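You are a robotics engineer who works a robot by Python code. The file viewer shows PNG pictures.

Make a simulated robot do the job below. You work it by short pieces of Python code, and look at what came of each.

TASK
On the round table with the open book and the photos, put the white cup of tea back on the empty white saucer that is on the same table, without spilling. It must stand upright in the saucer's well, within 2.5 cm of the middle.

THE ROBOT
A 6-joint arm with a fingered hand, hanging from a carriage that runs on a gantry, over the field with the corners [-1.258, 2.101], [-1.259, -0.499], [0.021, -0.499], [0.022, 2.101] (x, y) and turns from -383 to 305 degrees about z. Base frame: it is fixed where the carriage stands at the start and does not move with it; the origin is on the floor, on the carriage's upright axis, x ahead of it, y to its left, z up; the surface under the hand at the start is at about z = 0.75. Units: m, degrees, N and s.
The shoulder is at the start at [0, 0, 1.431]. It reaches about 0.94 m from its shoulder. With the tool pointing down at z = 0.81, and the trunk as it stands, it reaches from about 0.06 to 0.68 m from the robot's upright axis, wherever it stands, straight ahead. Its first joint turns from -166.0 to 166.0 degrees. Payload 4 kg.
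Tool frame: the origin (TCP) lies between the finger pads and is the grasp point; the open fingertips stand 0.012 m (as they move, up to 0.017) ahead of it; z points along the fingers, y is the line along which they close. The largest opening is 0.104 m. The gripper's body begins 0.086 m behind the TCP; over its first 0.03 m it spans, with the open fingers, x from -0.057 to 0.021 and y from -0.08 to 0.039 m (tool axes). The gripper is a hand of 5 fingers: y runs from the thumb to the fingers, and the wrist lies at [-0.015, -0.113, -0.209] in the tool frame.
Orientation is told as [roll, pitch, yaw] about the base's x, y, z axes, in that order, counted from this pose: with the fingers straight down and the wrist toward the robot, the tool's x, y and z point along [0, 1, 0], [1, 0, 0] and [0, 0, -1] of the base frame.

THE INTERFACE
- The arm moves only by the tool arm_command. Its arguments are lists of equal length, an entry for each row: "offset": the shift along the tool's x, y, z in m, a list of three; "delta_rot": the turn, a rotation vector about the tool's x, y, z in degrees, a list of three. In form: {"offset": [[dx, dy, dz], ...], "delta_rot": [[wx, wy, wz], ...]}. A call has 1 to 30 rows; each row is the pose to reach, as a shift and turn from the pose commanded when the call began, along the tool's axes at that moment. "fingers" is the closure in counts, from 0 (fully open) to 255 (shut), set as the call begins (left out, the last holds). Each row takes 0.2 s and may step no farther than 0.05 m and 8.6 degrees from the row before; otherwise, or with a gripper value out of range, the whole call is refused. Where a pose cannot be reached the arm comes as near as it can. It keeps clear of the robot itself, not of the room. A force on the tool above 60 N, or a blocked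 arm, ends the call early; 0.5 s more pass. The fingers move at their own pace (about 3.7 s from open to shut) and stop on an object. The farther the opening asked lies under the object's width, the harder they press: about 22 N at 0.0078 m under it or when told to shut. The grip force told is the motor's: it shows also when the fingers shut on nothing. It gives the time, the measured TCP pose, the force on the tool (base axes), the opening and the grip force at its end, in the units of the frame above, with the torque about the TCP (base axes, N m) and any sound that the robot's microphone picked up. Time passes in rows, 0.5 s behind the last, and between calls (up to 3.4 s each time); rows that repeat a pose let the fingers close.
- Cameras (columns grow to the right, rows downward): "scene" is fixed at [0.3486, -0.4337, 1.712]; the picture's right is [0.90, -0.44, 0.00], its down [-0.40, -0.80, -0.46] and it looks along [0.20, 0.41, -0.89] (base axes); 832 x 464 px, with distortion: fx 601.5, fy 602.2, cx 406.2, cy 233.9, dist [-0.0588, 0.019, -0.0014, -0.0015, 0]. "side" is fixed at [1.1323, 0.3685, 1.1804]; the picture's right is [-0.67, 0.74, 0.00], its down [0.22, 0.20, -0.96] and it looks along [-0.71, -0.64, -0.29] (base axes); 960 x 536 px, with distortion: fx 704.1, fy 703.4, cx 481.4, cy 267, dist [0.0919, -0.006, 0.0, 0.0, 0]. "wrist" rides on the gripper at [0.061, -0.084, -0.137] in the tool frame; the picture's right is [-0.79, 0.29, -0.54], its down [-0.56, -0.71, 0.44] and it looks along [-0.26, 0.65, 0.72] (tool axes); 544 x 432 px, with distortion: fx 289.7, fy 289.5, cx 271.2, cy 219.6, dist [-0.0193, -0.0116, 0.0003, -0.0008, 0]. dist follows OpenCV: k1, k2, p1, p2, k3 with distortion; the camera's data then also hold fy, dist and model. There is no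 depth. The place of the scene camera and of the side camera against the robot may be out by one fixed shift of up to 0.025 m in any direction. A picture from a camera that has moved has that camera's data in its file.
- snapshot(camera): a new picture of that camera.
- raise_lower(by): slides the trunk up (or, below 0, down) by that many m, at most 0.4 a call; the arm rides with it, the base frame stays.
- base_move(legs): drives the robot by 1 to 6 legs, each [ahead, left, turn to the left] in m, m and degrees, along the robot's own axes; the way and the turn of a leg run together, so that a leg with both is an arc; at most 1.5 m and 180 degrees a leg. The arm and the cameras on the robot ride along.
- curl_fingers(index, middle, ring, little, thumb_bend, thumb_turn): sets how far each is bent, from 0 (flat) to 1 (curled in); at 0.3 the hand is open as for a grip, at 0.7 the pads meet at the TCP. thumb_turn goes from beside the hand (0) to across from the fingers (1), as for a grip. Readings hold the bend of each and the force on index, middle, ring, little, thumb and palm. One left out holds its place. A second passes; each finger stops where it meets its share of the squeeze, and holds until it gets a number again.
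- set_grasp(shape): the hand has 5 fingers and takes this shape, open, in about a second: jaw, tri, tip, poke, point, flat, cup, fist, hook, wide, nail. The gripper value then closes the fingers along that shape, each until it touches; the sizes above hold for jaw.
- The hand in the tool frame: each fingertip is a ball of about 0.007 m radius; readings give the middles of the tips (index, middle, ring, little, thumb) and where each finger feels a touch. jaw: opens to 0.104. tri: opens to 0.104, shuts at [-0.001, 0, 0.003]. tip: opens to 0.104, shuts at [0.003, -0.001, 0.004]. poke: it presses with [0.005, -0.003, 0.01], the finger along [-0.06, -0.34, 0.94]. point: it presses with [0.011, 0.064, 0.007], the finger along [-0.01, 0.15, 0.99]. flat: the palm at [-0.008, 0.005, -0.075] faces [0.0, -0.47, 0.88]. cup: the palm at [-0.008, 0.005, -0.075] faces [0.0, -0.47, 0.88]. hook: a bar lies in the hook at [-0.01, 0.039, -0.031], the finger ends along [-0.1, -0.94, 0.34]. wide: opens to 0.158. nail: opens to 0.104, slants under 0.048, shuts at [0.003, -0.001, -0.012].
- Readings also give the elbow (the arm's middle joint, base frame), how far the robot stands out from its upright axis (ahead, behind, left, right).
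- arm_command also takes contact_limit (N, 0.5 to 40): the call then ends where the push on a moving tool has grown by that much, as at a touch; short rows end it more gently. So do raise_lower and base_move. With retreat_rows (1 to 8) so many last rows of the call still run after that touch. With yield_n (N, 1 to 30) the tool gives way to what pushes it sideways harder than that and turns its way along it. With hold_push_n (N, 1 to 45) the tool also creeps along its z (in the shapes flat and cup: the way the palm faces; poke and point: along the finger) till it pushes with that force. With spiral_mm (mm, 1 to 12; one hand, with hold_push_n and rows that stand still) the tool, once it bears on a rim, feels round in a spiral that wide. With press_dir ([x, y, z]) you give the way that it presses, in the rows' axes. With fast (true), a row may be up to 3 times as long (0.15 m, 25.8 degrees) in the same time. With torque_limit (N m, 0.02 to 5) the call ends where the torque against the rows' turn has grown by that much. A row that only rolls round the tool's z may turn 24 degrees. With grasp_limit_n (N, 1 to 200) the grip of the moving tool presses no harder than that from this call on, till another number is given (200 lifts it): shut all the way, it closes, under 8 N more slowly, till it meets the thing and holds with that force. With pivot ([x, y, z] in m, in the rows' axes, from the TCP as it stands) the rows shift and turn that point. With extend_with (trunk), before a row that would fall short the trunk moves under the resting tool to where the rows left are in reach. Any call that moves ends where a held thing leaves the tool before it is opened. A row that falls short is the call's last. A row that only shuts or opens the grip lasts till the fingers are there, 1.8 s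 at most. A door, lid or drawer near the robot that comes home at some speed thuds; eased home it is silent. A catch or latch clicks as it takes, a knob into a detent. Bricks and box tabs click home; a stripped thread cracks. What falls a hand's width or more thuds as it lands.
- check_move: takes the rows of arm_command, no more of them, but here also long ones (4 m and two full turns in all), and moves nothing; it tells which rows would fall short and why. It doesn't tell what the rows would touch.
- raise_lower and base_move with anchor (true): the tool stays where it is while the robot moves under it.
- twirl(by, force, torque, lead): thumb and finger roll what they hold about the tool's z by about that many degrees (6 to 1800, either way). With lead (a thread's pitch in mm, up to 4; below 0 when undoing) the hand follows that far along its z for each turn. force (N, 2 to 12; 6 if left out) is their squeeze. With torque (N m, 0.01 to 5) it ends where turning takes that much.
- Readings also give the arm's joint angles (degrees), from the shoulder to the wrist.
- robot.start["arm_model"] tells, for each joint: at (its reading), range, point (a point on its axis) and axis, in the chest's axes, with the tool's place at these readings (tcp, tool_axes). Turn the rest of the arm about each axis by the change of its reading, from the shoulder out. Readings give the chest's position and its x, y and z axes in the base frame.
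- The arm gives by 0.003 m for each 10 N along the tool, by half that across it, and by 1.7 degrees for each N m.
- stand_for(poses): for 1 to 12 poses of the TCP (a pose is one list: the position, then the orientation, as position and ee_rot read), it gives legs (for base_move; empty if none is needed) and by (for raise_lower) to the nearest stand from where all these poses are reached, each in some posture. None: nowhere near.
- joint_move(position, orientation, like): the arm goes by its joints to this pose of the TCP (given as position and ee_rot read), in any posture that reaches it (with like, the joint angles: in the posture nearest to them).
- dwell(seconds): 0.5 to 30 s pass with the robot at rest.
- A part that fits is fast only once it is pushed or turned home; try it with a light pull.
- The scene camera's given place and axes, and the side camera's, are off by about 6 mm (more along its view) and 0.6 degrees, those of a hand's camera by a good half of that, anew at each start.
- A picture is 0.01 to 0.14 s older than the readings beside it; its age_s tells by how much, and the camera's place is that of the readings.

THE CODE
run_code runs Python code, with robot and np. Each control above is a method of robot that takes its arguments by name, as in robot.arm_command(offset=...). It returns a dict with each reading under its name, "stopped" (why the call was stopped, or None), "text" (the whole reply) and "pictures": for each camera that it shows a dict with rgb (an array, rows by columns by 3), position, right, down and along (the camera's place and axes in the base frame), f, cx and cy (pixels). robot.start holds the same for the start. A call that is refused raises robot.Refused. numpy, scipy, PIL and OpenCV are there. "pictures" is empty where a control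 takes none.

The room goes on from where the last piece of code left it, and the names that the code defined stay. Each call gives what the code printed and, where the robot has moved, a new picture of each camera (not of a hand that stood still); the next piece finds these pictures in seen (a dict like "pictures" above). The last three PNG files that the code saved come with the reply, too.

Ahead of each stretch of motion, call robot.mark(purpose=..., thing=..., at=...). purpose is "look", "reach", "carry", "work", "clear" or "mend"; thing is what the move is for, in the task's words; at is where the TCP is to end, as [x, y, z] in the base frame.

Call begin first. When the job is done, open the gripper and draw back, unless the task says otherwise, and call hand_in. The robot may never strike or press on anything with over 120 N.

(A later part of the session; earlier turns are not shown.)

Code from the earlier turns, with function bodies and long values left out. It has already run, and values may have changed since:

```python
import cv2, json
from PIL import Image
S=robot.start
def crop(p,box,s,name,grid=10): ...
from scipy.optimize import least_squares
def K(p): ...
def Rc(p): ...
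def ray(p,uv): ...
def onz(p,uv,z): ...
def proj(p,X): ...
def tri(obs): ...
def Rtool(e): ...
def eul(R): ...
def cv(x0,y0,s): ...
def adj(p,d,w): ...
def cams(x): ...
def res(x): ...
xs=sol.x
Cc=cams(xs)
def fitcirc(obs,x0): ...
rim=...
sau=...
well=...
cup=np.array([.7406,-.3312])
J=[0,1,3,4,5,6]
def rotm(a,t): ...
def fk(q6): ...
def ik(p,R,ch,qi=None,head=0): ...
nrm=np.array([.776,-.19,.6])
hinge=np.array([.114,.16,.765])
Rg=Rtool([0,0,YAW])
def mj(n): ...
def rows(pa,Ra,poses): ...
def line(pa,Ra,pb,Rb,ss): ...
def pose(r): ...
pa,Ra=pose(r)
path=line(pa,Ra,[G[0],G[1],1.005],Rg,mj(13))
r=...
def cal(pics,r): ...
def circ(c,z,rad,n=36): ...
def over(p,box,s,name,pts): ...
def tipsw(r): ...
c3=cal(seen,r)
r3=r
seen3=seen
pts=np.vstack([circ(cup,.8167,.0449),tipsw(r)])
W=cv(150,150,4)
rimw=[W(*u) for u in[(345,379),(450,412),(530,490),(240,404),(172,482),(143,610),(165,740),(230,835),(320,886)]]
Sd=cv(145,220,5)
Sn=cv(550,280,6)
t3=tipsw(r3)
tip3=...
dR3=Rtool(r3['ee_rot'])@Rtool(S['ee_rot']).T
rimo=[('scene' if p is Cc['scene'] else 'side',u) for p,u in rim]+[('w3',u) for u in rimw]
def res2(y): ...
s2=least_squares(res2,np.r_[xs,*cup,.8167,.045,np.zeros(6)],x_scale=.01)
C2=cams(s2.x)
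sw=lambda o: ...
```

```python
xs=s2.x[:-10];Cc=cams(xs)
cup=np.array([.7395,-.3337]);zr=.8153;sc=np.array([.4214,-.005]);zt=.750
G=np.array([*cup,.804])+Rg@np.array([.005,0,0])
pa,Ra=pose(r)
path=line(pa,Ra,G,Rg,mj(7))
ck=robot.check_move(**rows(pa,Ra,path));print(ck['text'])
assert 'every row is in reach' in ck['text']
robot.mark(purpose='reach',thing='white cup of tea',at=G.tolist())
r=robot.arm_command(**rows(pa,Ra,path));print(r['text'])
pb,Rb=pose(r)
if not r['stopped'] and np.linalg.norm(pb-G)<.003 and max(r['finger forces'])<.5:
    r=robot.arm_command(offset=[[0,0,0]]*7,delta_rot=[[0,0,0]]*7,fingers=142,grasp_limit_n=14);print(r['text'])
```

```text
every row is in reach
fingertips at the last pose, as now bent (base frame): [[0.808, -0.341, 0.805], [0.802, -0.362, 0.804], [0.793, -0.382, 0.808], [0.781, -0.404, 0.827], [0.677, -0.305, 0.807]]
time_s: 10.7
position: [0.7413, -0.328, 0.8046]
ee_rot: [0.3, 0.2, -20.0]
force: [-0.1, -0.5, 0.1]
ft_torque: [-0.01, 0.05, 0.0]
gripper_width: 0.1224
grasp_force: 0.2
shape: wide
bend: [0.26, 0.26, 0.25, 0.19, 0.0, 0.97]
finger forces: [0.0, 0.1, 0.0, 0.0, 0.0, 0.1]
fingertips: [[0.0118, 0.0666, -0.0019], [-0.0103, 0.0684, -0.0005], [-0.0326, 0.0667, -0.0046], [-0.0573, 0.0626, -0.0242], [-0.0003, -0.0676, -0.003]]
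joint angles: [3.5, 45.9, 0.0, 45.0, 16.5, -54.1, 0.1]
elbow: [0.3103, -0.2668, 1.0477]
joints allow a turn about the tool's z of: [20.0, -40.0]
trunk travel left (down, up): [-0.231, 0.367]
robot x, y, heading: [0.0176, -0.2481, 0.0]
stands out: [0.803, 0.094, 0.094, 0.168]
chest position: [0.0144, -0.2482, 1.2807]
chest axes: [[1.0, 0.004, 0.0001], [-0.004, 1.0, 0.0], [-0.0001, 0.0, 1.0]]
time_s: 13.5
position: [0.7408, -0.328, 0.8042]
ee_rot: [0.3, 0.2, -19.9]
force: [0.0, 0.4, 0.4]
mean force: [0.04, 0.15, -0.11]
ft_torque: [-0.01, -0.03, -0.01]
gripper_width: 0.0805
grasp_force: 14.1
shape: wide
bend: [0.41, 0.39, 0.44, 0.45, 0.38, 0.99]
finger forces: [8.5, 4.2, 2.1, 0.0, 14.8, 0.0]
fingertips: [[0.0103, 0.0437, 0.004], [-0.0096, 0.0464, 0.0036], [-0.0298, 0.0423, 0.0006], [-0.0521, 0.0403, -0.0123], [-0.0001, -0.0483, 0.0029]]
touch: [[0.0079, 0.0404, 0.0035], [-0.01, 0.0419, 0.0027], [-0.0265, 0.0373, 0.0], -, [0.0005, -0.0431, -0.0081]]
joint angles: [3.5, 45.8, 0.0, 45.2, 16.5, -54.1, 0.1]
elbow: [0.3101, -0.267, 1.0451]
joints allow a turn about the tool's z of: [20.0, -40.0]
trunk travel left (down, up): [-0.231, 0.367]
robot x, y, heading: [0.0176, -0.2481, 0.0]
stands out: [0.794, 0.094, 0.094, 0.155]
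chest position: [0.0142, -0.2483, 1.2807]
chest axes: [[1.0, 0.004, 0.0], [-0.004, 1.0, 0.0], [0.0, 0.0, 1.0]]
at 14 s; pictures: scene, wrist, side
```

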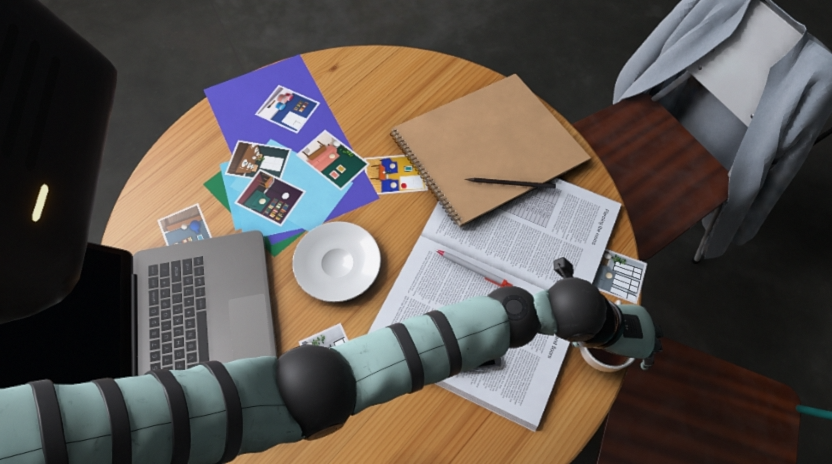

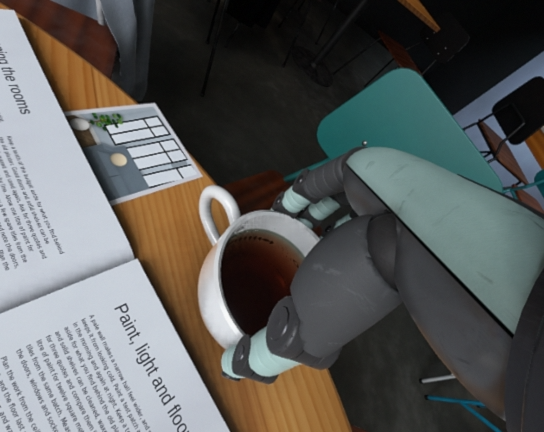

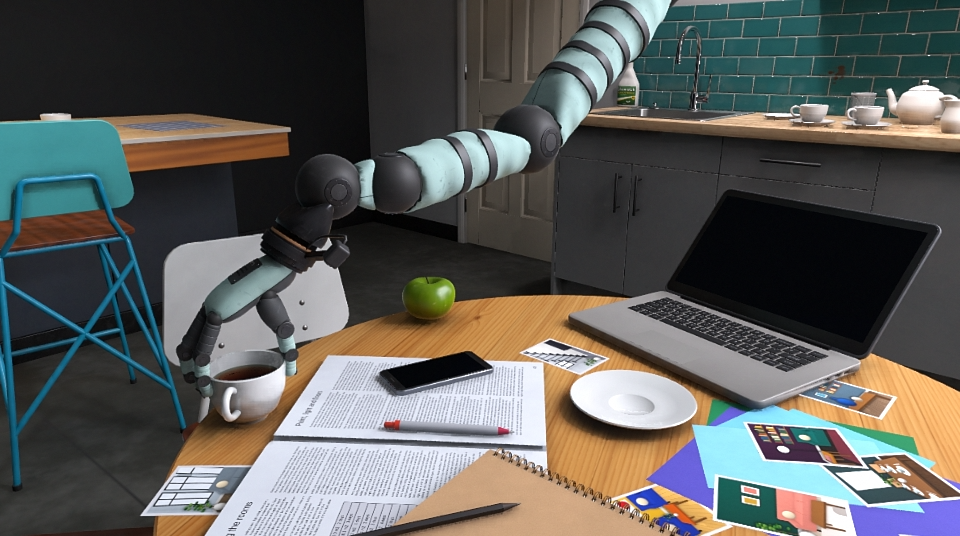

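```python
r4=r;seen4=seen
robot.mark(purpose='carry',thing='white cup of tea',at=[float(sc[0]),float(sc[1])+.005,.809])
path=line(G,Rg,G+[0,0,.025],Rg,mj(6))
r=robot.arm_command(**rows(G,Rg,path));print(r['text'])
p4,R4=pose(r4)
def held(X,r):
    p,R=pose(r);return (X-p4)@R4@R.T+p
def pics(): return {k:robot.snapshot(camera=k)['pictures'][k] for k in('scene','side','wrist')}
pp=r['pictures'] if len(r['pictures'])==3 else pics()
c5=cal(pp,r);pts=held(circ(cup,zr,.0447),r)
over(c5['wrist'],(170,160,380,400),4,'a.png',pts)
over(c5['side'],(160,270,320,435),6,'b.png',pts)
over(cal(seen4,r4)['wrist'],(170,160,380,400),4,'c.png',circ(cup,zr,.0447))
```

```text
time_s: 15.0
position: [0.7409, -0.328, 0.8279]
ee_rot: [0.3, 0.2, -19.9]
force: [-0.5, -0.3, -3.3]
ft_torque: [0.03, -0.03, -0.02]
gripper_width: 0.0805
grasp_force: 14.2
shape: wide
bend: [0.41, 0.39, 0.44, 0.45, 0.38, 0.98]
finger forces: [8.5, 4.1, 1.8, 0.0, 14.0, 0.0]
fingertips: [[0.0103, 0.0437, 0.004], [-0.0096, 0.0464, 0.0036], [-0.0297, 0.0408, 0.0001], [-0.0521, 0.0403, -0.0123], [0.0009, -0.0489, 0.0028]]
touch: [[0.0085, 0.0403, 0.0028], [-0.0104, 0.0422, 0.0034], [-0.0264, 0.0367, -0.0004], -, [0.0013, -0.0431, -0.0064]]
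joint angles: [3.2, 45.6, 0.0, 49.8, 18.9, -58.4, -2.4]
elbow: [0.3085, -0.2616, 1.0467]
joints allow a turn about the tool's z of: [20.0, -40.0]
trunk travel left (down, up): [-0.231, 0.367]
robot x, y, heading: [0.0176, -0.2481, 0.0]
stands out: [0.794, 0.094, 0.094, 0.155]
chest position: [0.014, -0.2482, 1.2807]
chest axes: [[1.0, 0.004, -0.0003], [-0.004, 1.0, 0.0], [0.0003, 0.0, 1.0]]
at 15 s; pictures: scene, wrist, side, a.png, b.png, c.png
```

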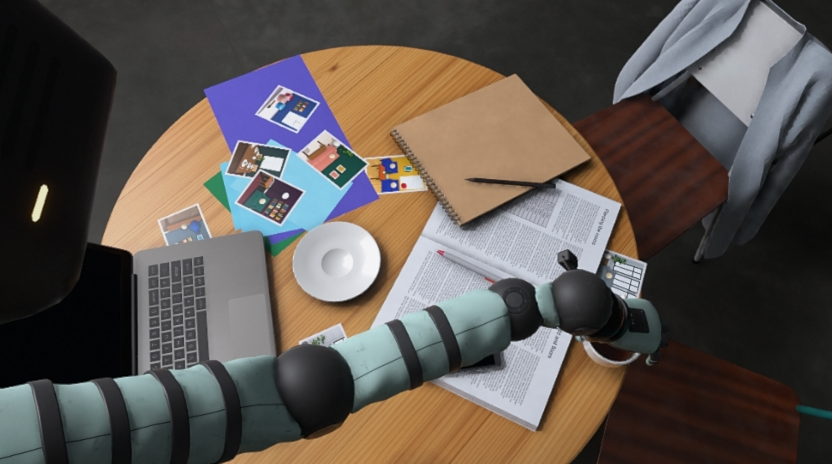

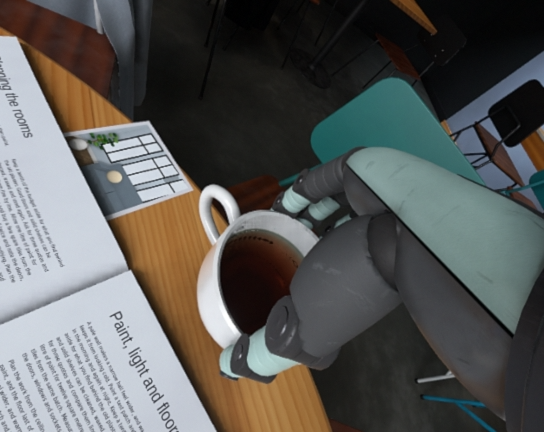

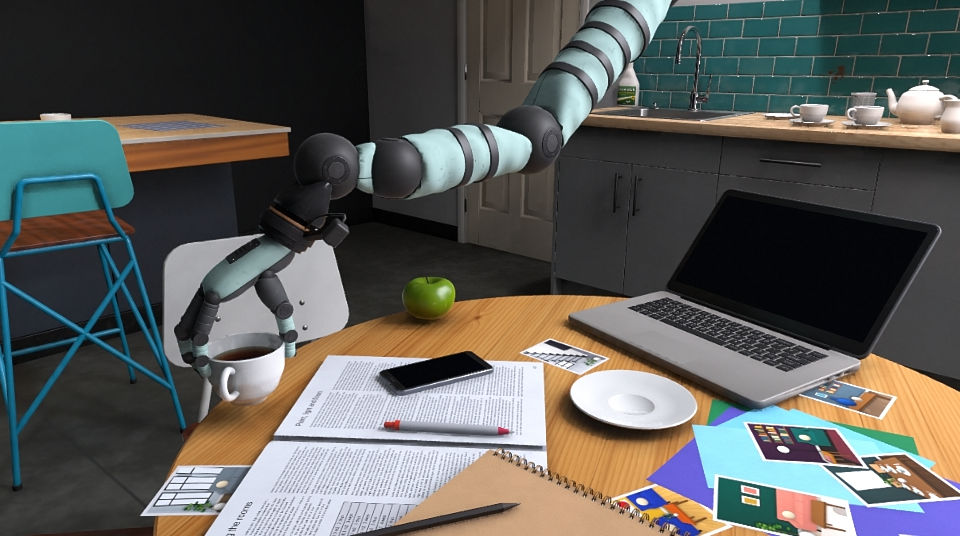

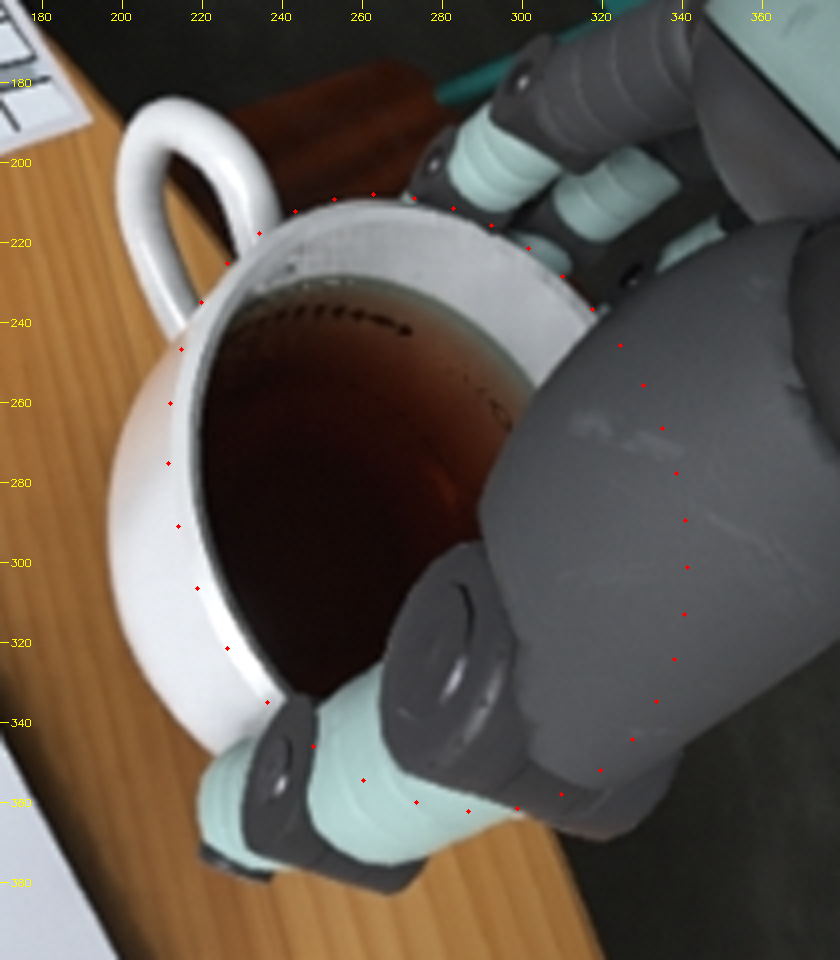

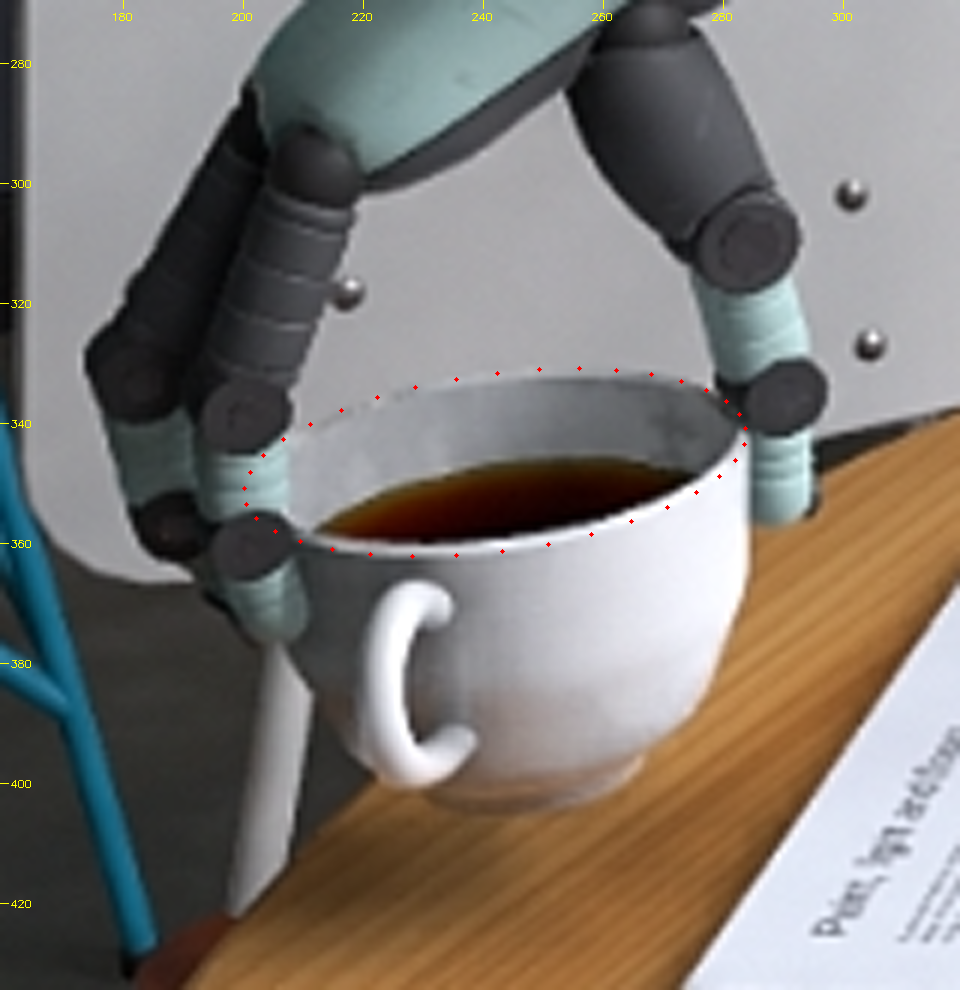

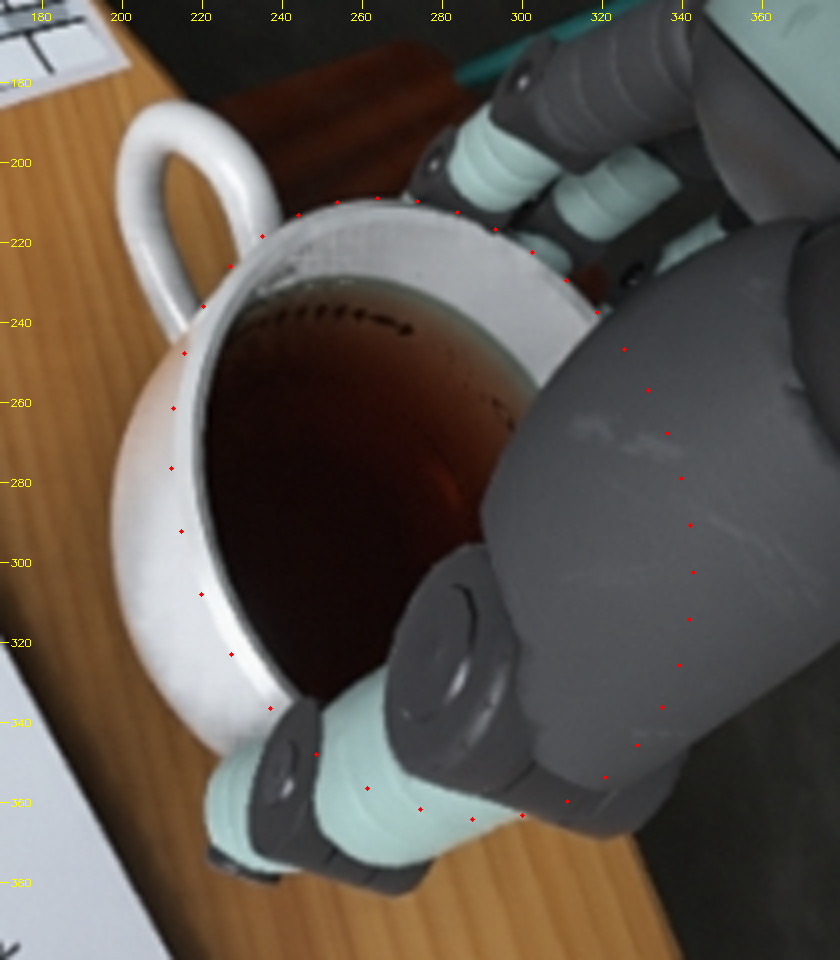

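```python
cin=R4.T@(np.array([*cup,zr])-p4);print(cin)
np.set_printoptions(precision=3)
for up,yw in[(.10,15),(.10,22),(.12,18)]:
    Rs=Rtool([0,0,yw]);T=np.array([*sc,0])-Rs@cin;T[2]=.835
    ch=np.array(r['chest position'])+[0,0,up];q=np.array(r['joint angles'])[J];print(up,yw)
    for p,R in line(G+[0,0,.025+up],Rg,T,Rs,np.linspace(0,1,9))+[(T-[0,0,.03],Rs),(T+[0,0,.07],Rs)]:
        q,e,pts=ik(p,R,ch,q);print('  ',p,np.round(q),round(e,1),pts[2],round((pts[2]-hinge)@nrm,3))
```

```text
[-0.0057  0.0007 -0.0111]
0.1 15
   [ 0.741 -0.329  0.929] [  3.  46.  50.  20. -58.  -3.] 0.0 [ 0.309 -0.262  1.146] 0.46
   [ 0.701 -0.288  0.917] [ -1.  37.  65.  22. -64.  -7.] 0.0 [ 0.268 -0.245  1.101] 0.398
   [ 0.661 -0.247  0.905] [ -4.  29.  76.  25. -67. -10.] 0.0 [ 0.229 -0.231  1.07 ] 0.347
   [ 0.62  -0.205  0.894] [ -9.  23.  84.  27. -69. -12.] 0.0 [ 0.191 -0.221  1.048] 0.302
   [ 0.58  -0.164  0.882] [-14.  17.  91.  29. -69. -14.] 0.0 [ 0.155 -0.213  1.032] 0.263
   [ 0.54  -0.123  0.87 ] [-20.  12.  95.  31. -69. -15.] 0.0 [ 0.122 -0.209  1.021] 0.23
   [ 0.5   -0.082  0.859] [-27.   8.  99.  34. -68. -16.] 0.0 [ 0.094 -0.208  1.014] 0.203
   [ 0.46  -0.041  0.847] [-34.   5. 101.  37. -67. -16.] 0.0 [ 0.07  -0.21   1.009] 0.183
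   [0.419 0.    0.835] [-42.   2. 102.  40. -65. -15.] 0.0 [ 0.054 -0.212  1.007] 0.169
   [0.419 0.    0.805] [-41.   1.  97.  32. -60.  -7.] 0.0 [ 0.049 -0.218  1.006] 0.166
   [0.419 0.    0.905] [-47.  11. 108.  80. -71. -54.] 0.0 [ 0.09  -0.168  1.019] 0.196
0.1 22
   [ 0.741 -0.329  0.929] [  3.  46.  50.  20. -58.  -3.] 0.0 [ 0.309 -0.262  1.146] 0.46
   [ 0.701 -0.288  0.917] [ -0.  36.  65.  21. -64.  -7.] 0.0 [ 0.267 -0.247  1.1  ] 0.397
   [ 0.661 -0.247  0.905] [ -4.  29.  76.  21. -67.  -9.] 0.0 [ 0.227 -0.235  1.069] 0.345
   [ 0.62  -0.206  0.894] [ -7.  22.  85.  20. -69.  -9.] 0.0 [ 0.188 -0.226  1.046] 0.3
   [ 0.58  -0.164  0.882] [-12.  16.  91.  19. -70.  -9.] 0.0 [ 0.152 -0.22   1.03 ] 0.261
   [ 0.54  -0.123  0.87 ] [-17.  11.  97.  18. -70.  -9.] 0.0 [ 0.118 -0.217  1.019] 0.227
   [ 0.499 -0.082  0.859] [-22.   7. 100.  19. -69.  -9.] 0.0 [ 0.088 -0.217  1.012] 0.2
   [ 0.459 -0.041  0.847] [-29.   3. 102.  20. -68.  -9.] 0.0 [ 0.064 -0.22   1.007] 0.179
   [0.419 0.    0.835] [-37.   1. 103.  22. -66.  -9.] 0.0 [ 0.047 -0.224  1.005] 0.165
   [0.419 0.    0.805] [-36.  -0.  98.  17. -61.  -4.] 0.0 [ 0.044 -0.227  1.005] 0.163
   [0.419 0.    0.905] [-43.   8. 111.  62. -76. -44.] 0.0 [ 0.078 -0.188  1.013] 0.187
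0.12 18
   [ 0.741 -0.329  0.949] [  3.  46.  50.  20. -58.  -3.] 0.0 [ 0.309 -0.262  1.166] 0.472
   [ 0.701 -0.288  0.935] [ -0.  36.  65.  21. -63.  -7.] 0.0 [ 0.267 -0.246  1.12 ] 0.409
   [ 0.661 -0.247  0.921] [ -4.  29.  75.  22. -66.  -9.] 0.0 [ 0.227 -0.234  1.089] 0.357
   [ 0.62  -0.206  0.906] [ -8.  22.  83.  22. -68. -10.] 0.0 [ 0.188 -0.224  1.066] 0.311
   [ 0.58  -0.164  0.892] [-13.  16.  90.  22. -68. -10.] 0.0 [ 0.151 -0.217  1.05 ] 0.272
   [ 0.54  -0.123  0.878] [-18.  11.  94.  23. -68. -10.] 0.0 [ 0.117 -0.215  1.039] 0.238
   [ 0.5   -0.082  0.863] [-24.   7.  97.  24. -66. -10.] 0.0 [ 0.088 -0.215  1.032] 0.211
   [ 0.459 -0.041  0.849] [-31.   3.  99.  26. -64.  -9.] 0.0 [ 0.064 -0.218  1.027] 0.19
   [0.419 0.    0.835] [-39.   1.  99.  28. -62.  -8.] 0.0 [ 0.047 -0.221  1.025] 0.177
   [0.419 0.    0.805] [-38.   0.  94.  23. -57.  -3.] 0.0 [ 0.046 -0.223  1.025] 0.176
   [0.419 0.    0.905] [-44.   6. 108.  57. -72. -35.] 0.0 [ 0.07  -0.195  1.031] 0.192
at 15 s; pictures: none, as the robot has not moved
```

```python
Rs=Rtool([0,0,22]);T=np.array([*sc,0])-Rs@cin;T[2]=.838
r=robot.raise_lower(by=.10);print(r['stopped'],r['position'],r['force'],r['finger forces'],r['touch'])
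assert not r['stopped'] and r['finger forces'][4]>8
pa=G+[0,0,.125]
path=line(pa,Rg,T,Rs,mj(24))
ck=robot.check_move(**rows(pa,Rg,path));print(ck['text'])
assert 'every row is in reach' in ck['text']
r=robot.arm_command(**rows(pa,Rg,path));print(r['text'])
pp=r['pictures'] if len(r['pictures'])==3 else pics()
c6=cal(pp,r);pts=np.vstack([held(circ(cup,zr,.0447),r),circ(sc,.7664,.0753),circ(sc,.7563,.0272,18)])
over(c6['wrist'],(130,160,380,420),4,'a.png',pts)
over(c6['side'],(550,280,720,440),6,'b.png',pts)
over(c6['scene'],(275,180,405,310),6,'c.png',pts)
```

```text
None [0.7412, -0.3288, 0.9277] [0.2, -0.2, -2.9] [8.4, 4.3, 2.0, 0.0, 14.3, 0.1] [[0.0076, 0.0405, 0.0032], [-0.0094, 0.0416, 0.0028], [-0.0268, 0.0366, 0.0003], None, [0.0015, -0.043, -0.007]]
every row is in reach
fingertips at the last pose, as now bent (base frame): [[0.457, 0.028, 0.835], [0.467, 0.01, 0.835], [0.469, -0.011, 0.839], [0.476, -0.032, 0.851], [0.375, -0.015, 0.836]]
time_s: 22.2
position: [0.419, 0.0016, 0.84]
ee_rot: [0.5, -0.1, 21.7]
force: [-0.4, 0.3, -2.7]
ft_torque: [0.03, 0.01, -0.01]
gripper_width: 0.0804
grasp_force: 14.3
shape: wide
bend: [0.41, 0.39, 0.44, 0.45, 0.38, 0.98]
finger forces: [8.0, 4.1, 1.8, 0.0, 13.5, 0.0]
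fingertips: [[0.0103, 0.0437, 0.004], [-0.0096, 0.0464, 0.0036], [-0.0297, 0.0408, 0.0001], [-0.0521, 0.0403, -0.0123], [-0.0001, -0.048, 0.0031]]
touch: [[0.0076, 0.0397, 0.0039], [-0.0102, 0.0417, 0.0027], [-0.0264, 0.0374, 0.0002], -, [-0.0006, -0.0431, -0.0068]]
joint angles: [-36.8, 0.7, 0.0, 103.7, 22.7, -66.5, -8.4]
elbow: [0.0494, -0.2225, 1.0063]
joints allow a turn about the tool's z of: [0.0, 0.0]
trunk travel left (down, up): [-0.331, 0.267]
robot x, y, heading: [0.0176, -0.2481, 0.0]
stands out: [0.48, 0.099, 0.288, 0.099]
chest position: [0.0144, -0.2474, 1.3806]
chest axes: [[1.0, 0.004, -0.0001], [-0.004, 1.0, -0.0001], [0.0001, 0.0001, 1.0]]
at 22 s; pictures: scene, wrist, side, a.png, b.png, c.png
```

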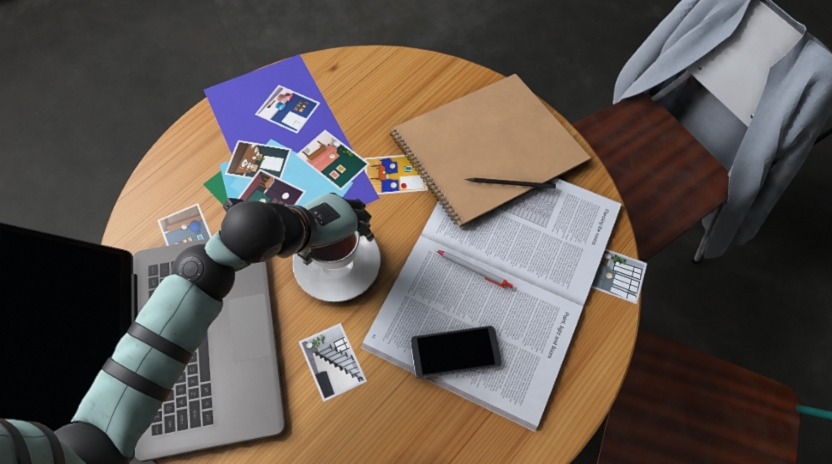

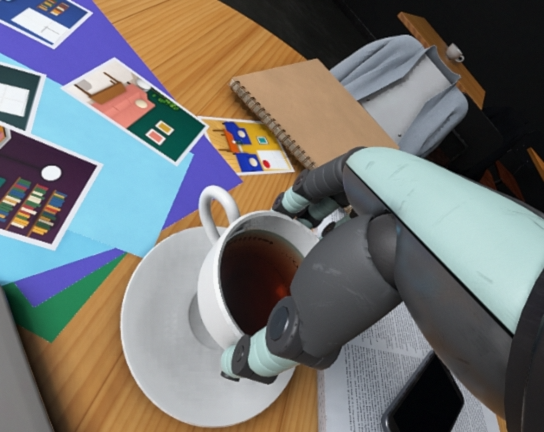

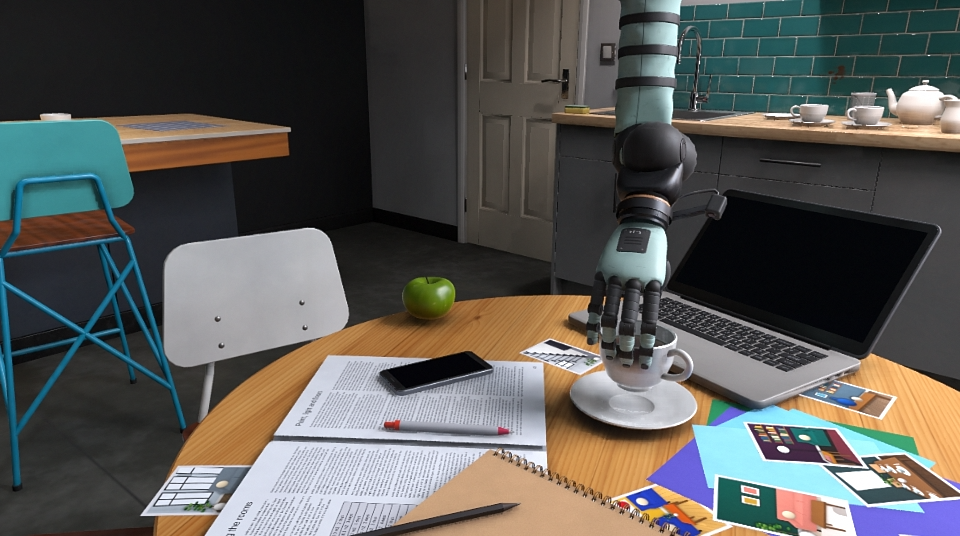

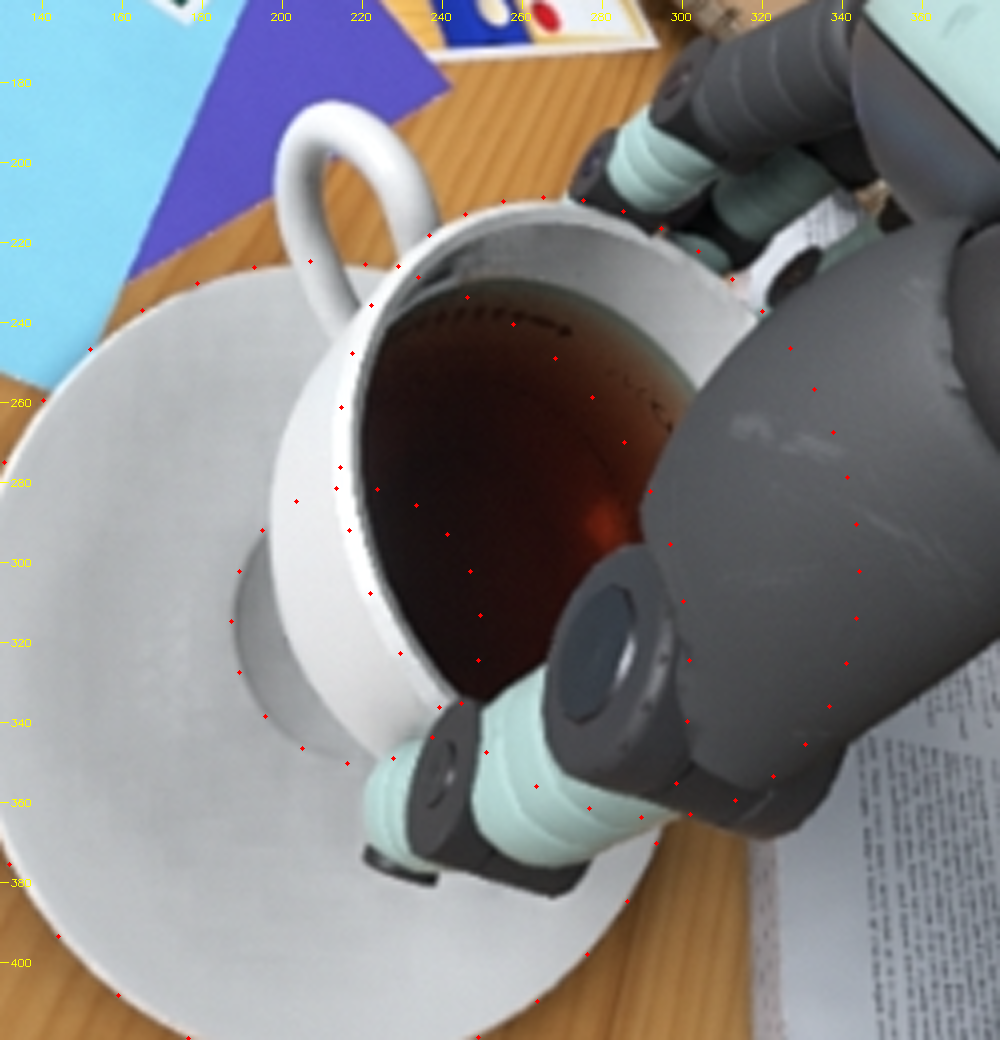

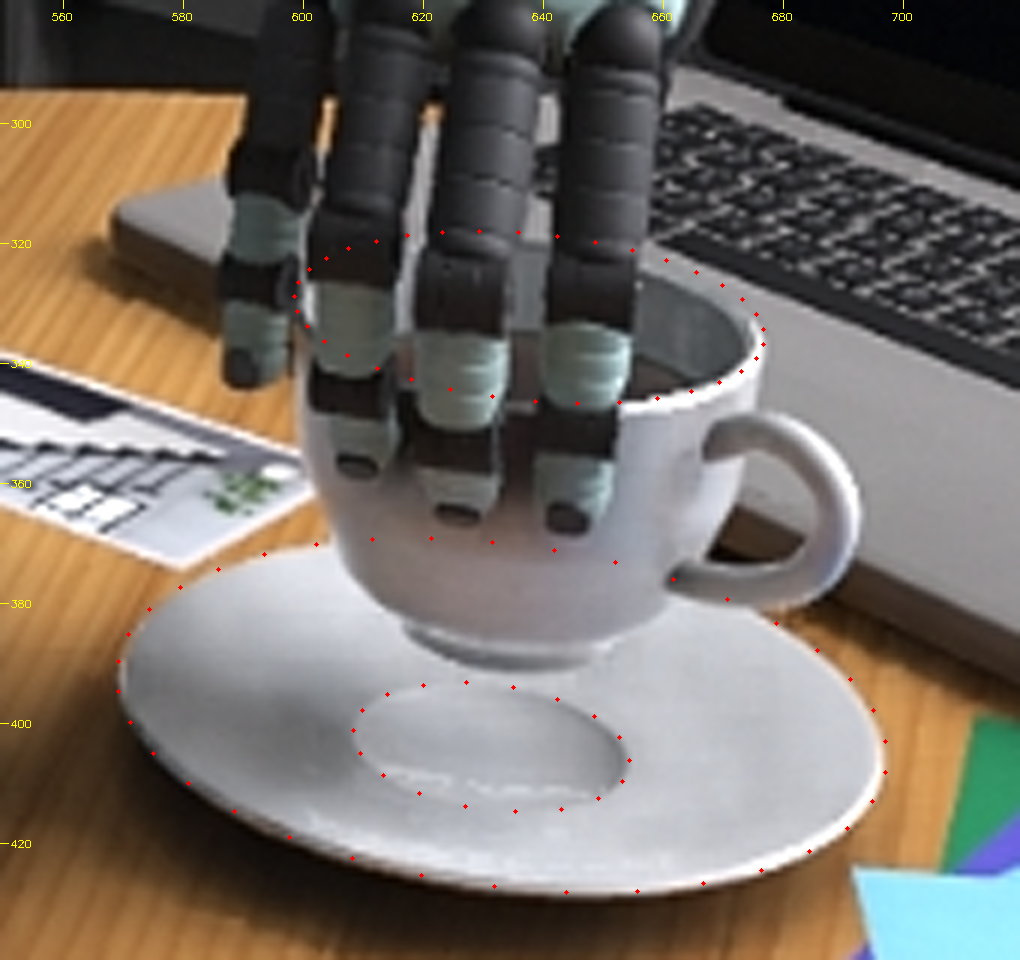

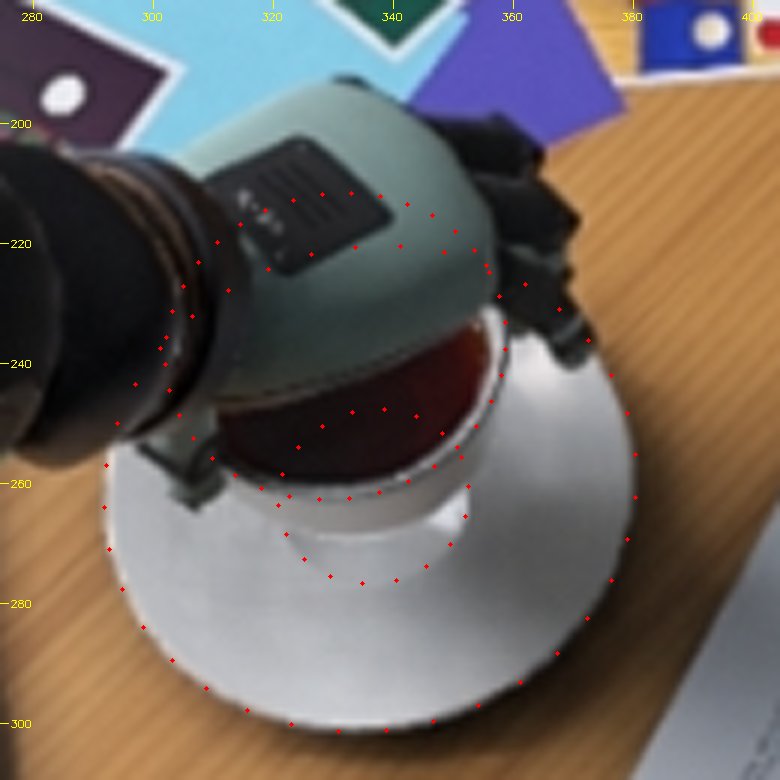

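```python
print(held(np.array([*cup,zt]),r))
zs=[.836,.832,.827,.822,.818,.815,.813,.8115,.810,.809,.808,.807,.806,.805,.804]
path=[(np.array([T[0],T[1]-.001*min(1,(i+1)/4),z]),Rs) for i,z in enumerate(zs)]
ck=robot.check_move(**rows(T,Rs,path));print(ck['text'])
assert 'every row is in reach' in ck['text']
r=robot.arm_command(**rows(T,Rs,path),contact_limit=3);print(r['text'])
pp=r['pictures'] if len(r['pictures'])==3 else pics()
c7=cal(pp,r);pts=np.vstack([held(circ(cup,zr,.0447),r),circ(sc,.7664,.0753),circ(sc,.7563,.0272,18)])
print(held(np.array([*cup,zt]),r))
over(c7['side'],(550,280,720,440),6,'b.png',pts)
```

```text
[ 0.422 -0.003  0.786]
every row is in reach
fingertips at the last pose, as now bent (base frame): [[0.457, 0.027, 0.801], [0.467, 0.009, 0.801], [0.469, -0.012, 0.805], [0.476, -0.032, 0.817], [0.375, -0.017, 0.802]]
time_s: 25.6
position: [0.4193, 0.0006, 0.8091]
ee_rot: [0.6, -0.2, 21.7]
force: [0.2, 0.4, -0.7]
ft_torque: [0.04, 0.0, -0.03]
gripper_width: 0.0809
grasp_force: 14.0
shape: wide
bend: [0.41, 0.4, 0.44, 0.45, 0.38, 0.98]
finger forces: [8.0, 4.0, 2.0, 0.1, 13.5, 0.0]
fingertips: [[0.0103, 0.0437, 0.004], [-0.0096, 0.0464, 0.0036], [-0.0294, 0.0414, -0.0003], [-0.0521, 0.0403, -0.0123], [0.0008, -0.0483, 0.0028]]
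touch: [[0.0081, 0.0402, 0.0038], [-0.0101, 0.0422, 0.0046], [-0.0269, 0.0359, -0.0001], -, [0.0008, -0.0428, -0.0073]]
joint angles: [-35.6, -0.1, 0.0, 99.1, 17.3, -61.6, -3.7]
elbow: [0.0438, -0.2261, 1.0014]
joints allow a turn about the tool's z of: [40.0, 0.0]
trunk travel left (down, up): [-0.331, 0.267]
robot x, y, heading: [0.0176, -0.2481, 0.0]
stands out: [0.48, 0.099, 0.287, 0.099]
chest position: [0.0145, -0.2473, 1.3806]
chest axes: [[1.0, 0.004, -0.0001], [-0.004, 1.0, 0.0], [0.0001, 0.0, 1.0]]
stopped in row 13: the force on the tool changed by as much as was asked; the commanded pose now lies on the row's line, as far along as the tool got
[ 0.422 -0.004  0.755]
at 26 s; pictures: scene, wrist, side, b.png
```

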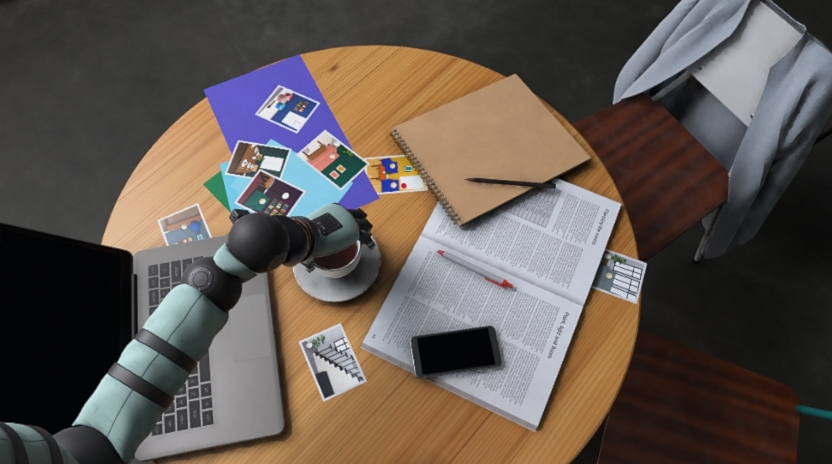

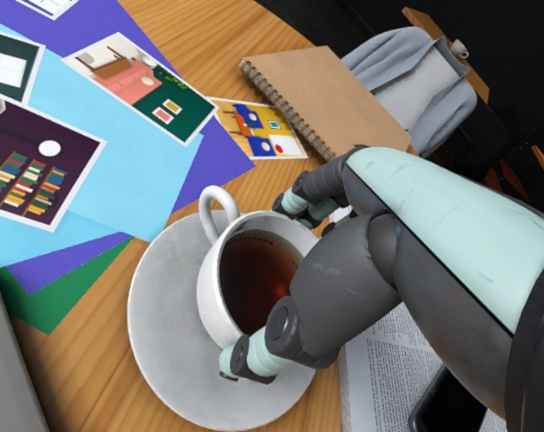

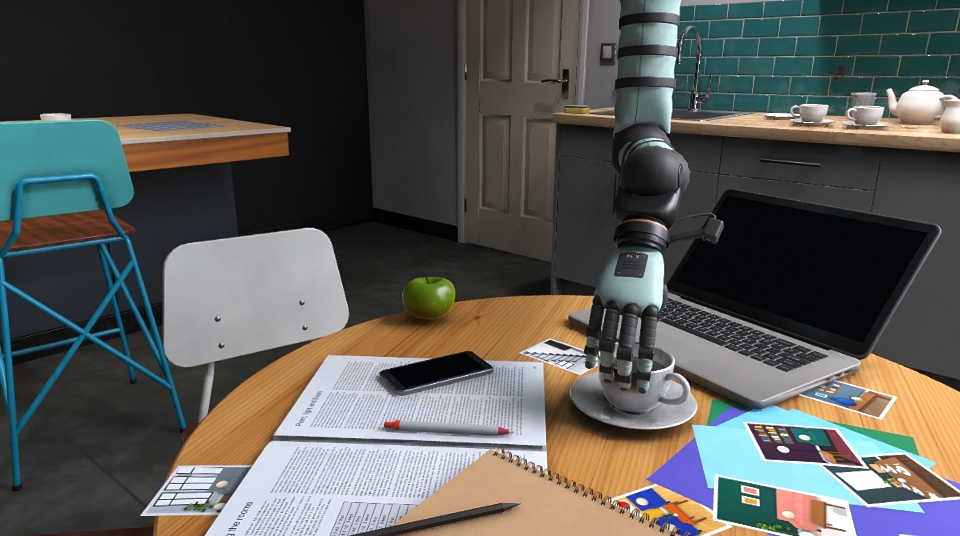

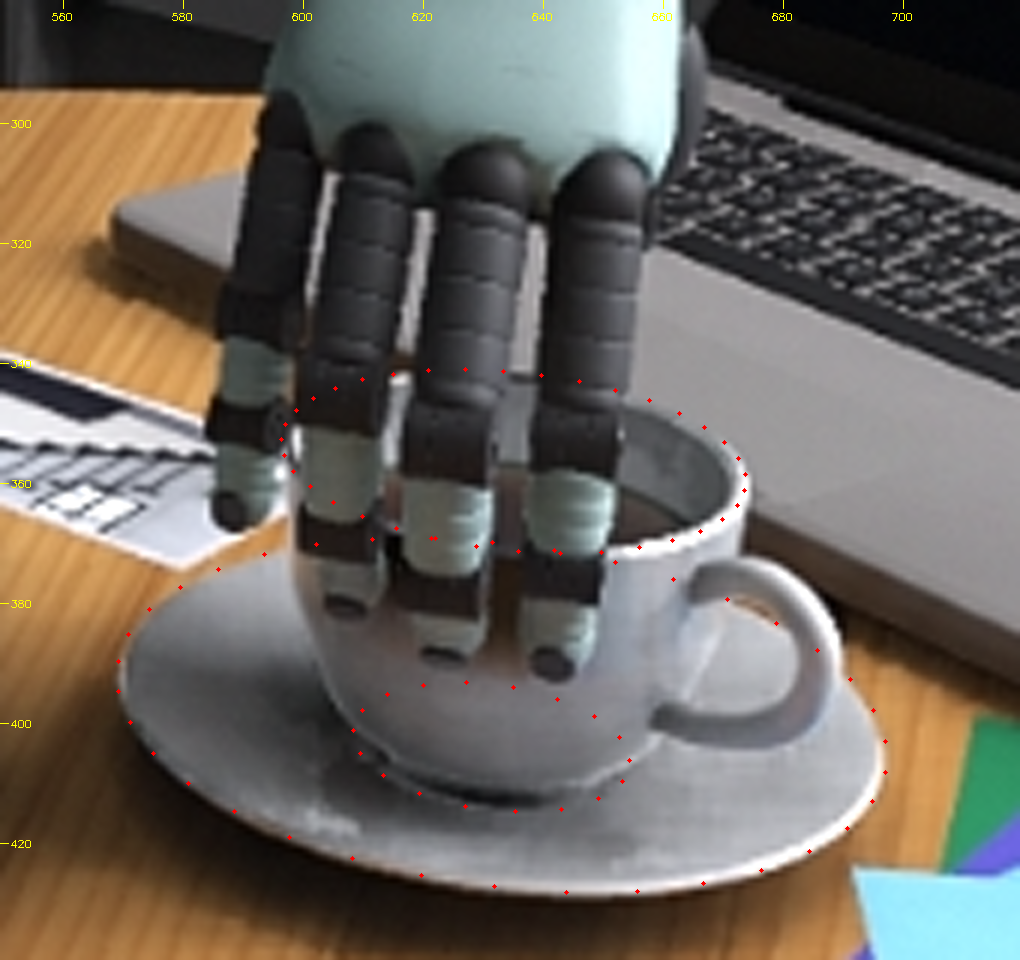

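```python
robot.mark(purpose='clear',thing='white cup of tea',at=[.419,.001,.969])
r=robot.arm_command(offset=[[0,0,0]],delta_rot=[[0,0,0]],fingers=60);print(r['gripper_width'],r['finger forces'],r['force'],r['stopped'])
if r['gripper_width']>.113 and max(r['finger forces'])<.5:
    r=robot.raise_lower(by=.16);print(r['text'])
pp=pics();c8=cal(pp,r)
pts=np.vstack([circ(sc,zr+.004,.0447),circ(sc,.7664,.0753)])
over(c8['side'],(550,300,720,440),6,'b.png',pts)
over(c8['scene'],(275,180,405,310),6,'c.png',pts)
```

```text
0.1169 [0.0, 0.1, 0.0, 0.0, 0.0, 0.1] [0.6, 0.2, -0.5] None
time_s: 30.4
position: [0.4207, 0.0006, 0.9669]
ee_rot: [0.5, -0.1, 21.7]
force: [0.0, 0.7, 0.9]
ft_torque: [-0.03, -0.01, 0.0]
gripper_width: 0.1169
grasp_force: 0.1
shape: wide
bend: [0.25, 0.26, 0.24, 0.2, 0.02, 0.97]
finger forces: [0.0, 0.2, 0.1, 0.0, 0.0, 0.0]
fingertips: [[0.0118, 0.0655, 0.0004], [-0.0094, 0.0678, -0.001], [-0.0315, 0.068, -0.0034], [-0.057, 0.0627, -0.0236], [0.0004, -0.0681, -0.0032]]
joint angles: [-35.6, 0.0, 0.0, 99.0, 17.4, -61.5, -3.7]
elbow: [0.0444, -0.2293, 1.1658]
trunk travel left (down, up): [-0.491, 0.107]
robot x, y, heading: [0.0176, -0.2481, 0.0]
stands out: [0.495, 0.099, 0.293, 0.099]
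chest position: [0.0149, -0.2476, 1.5399]
chest axes: [[1.0, 0.004, 0.0], [-0.004, 1.0, 0.0], [0.0, 0.0, 1.0]]
at 30 s; pictures: scene, wrist, side, b.png, c.png
```

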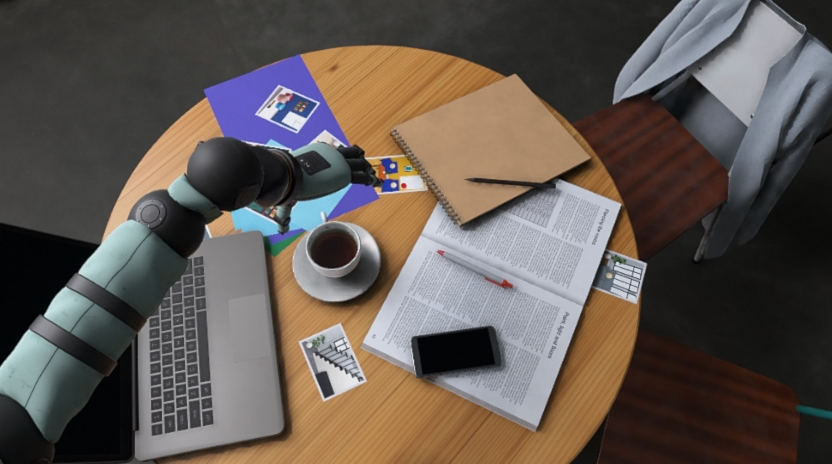

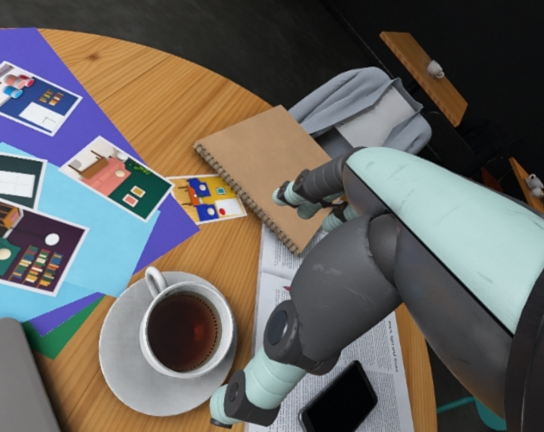

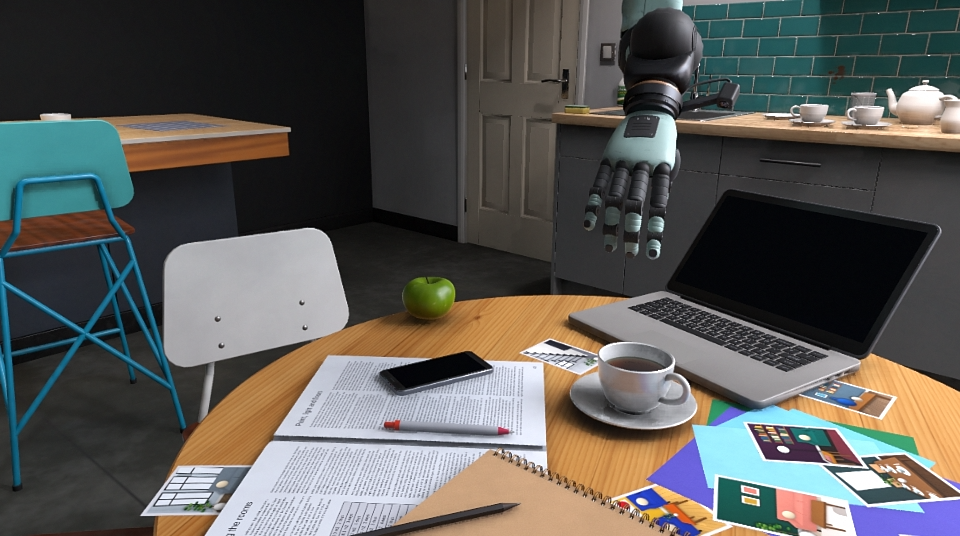

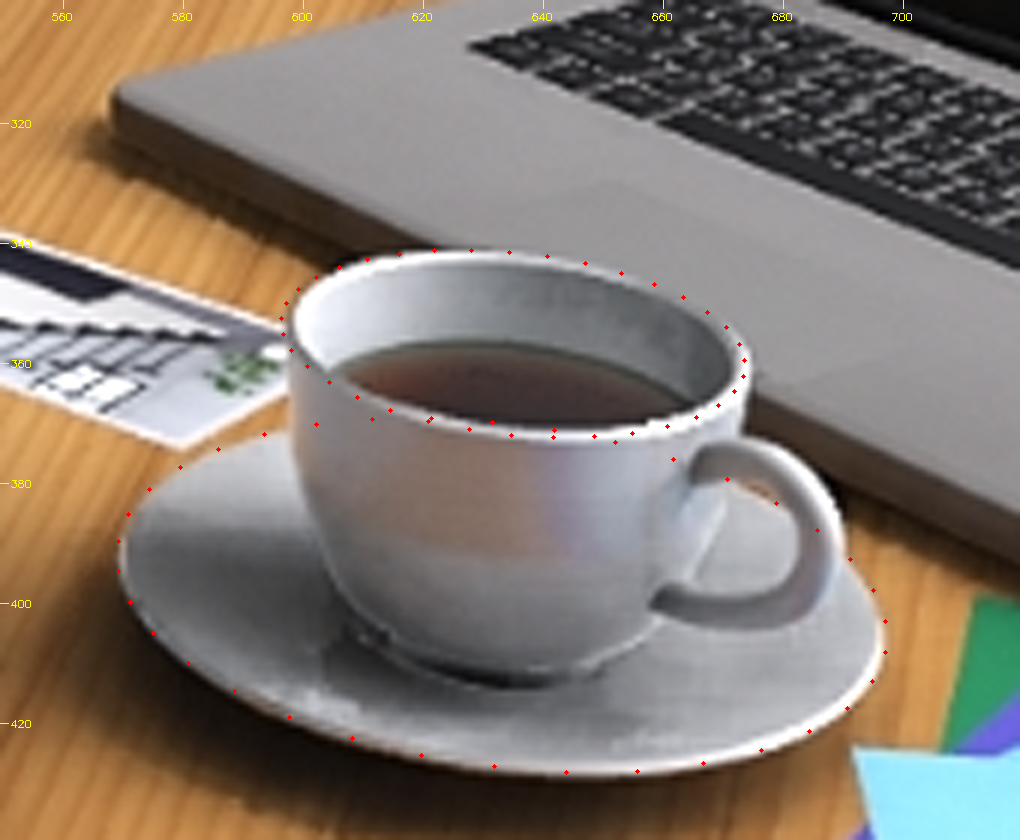

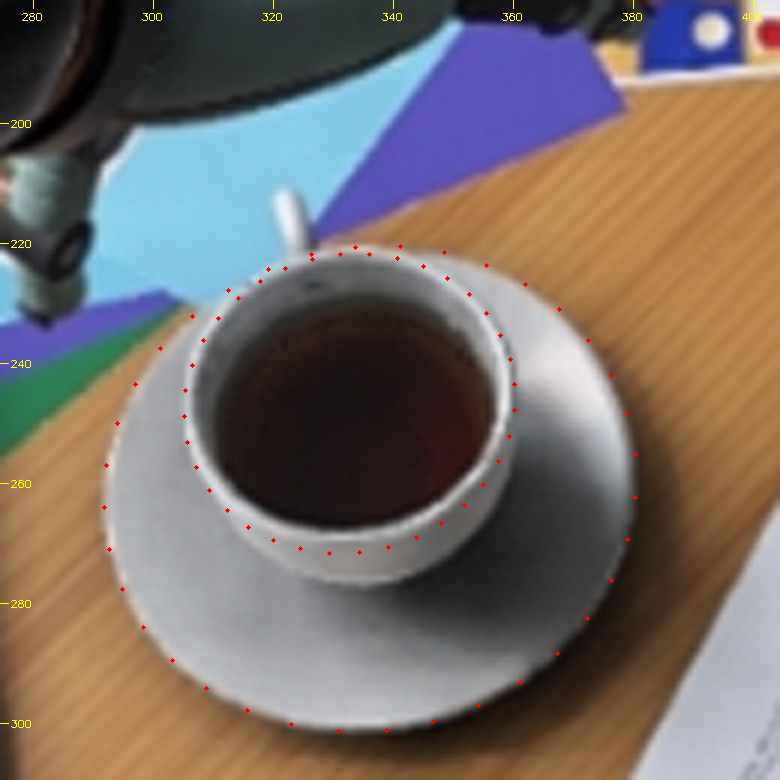

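Request:
hand_in()

```text
Handed in.
```

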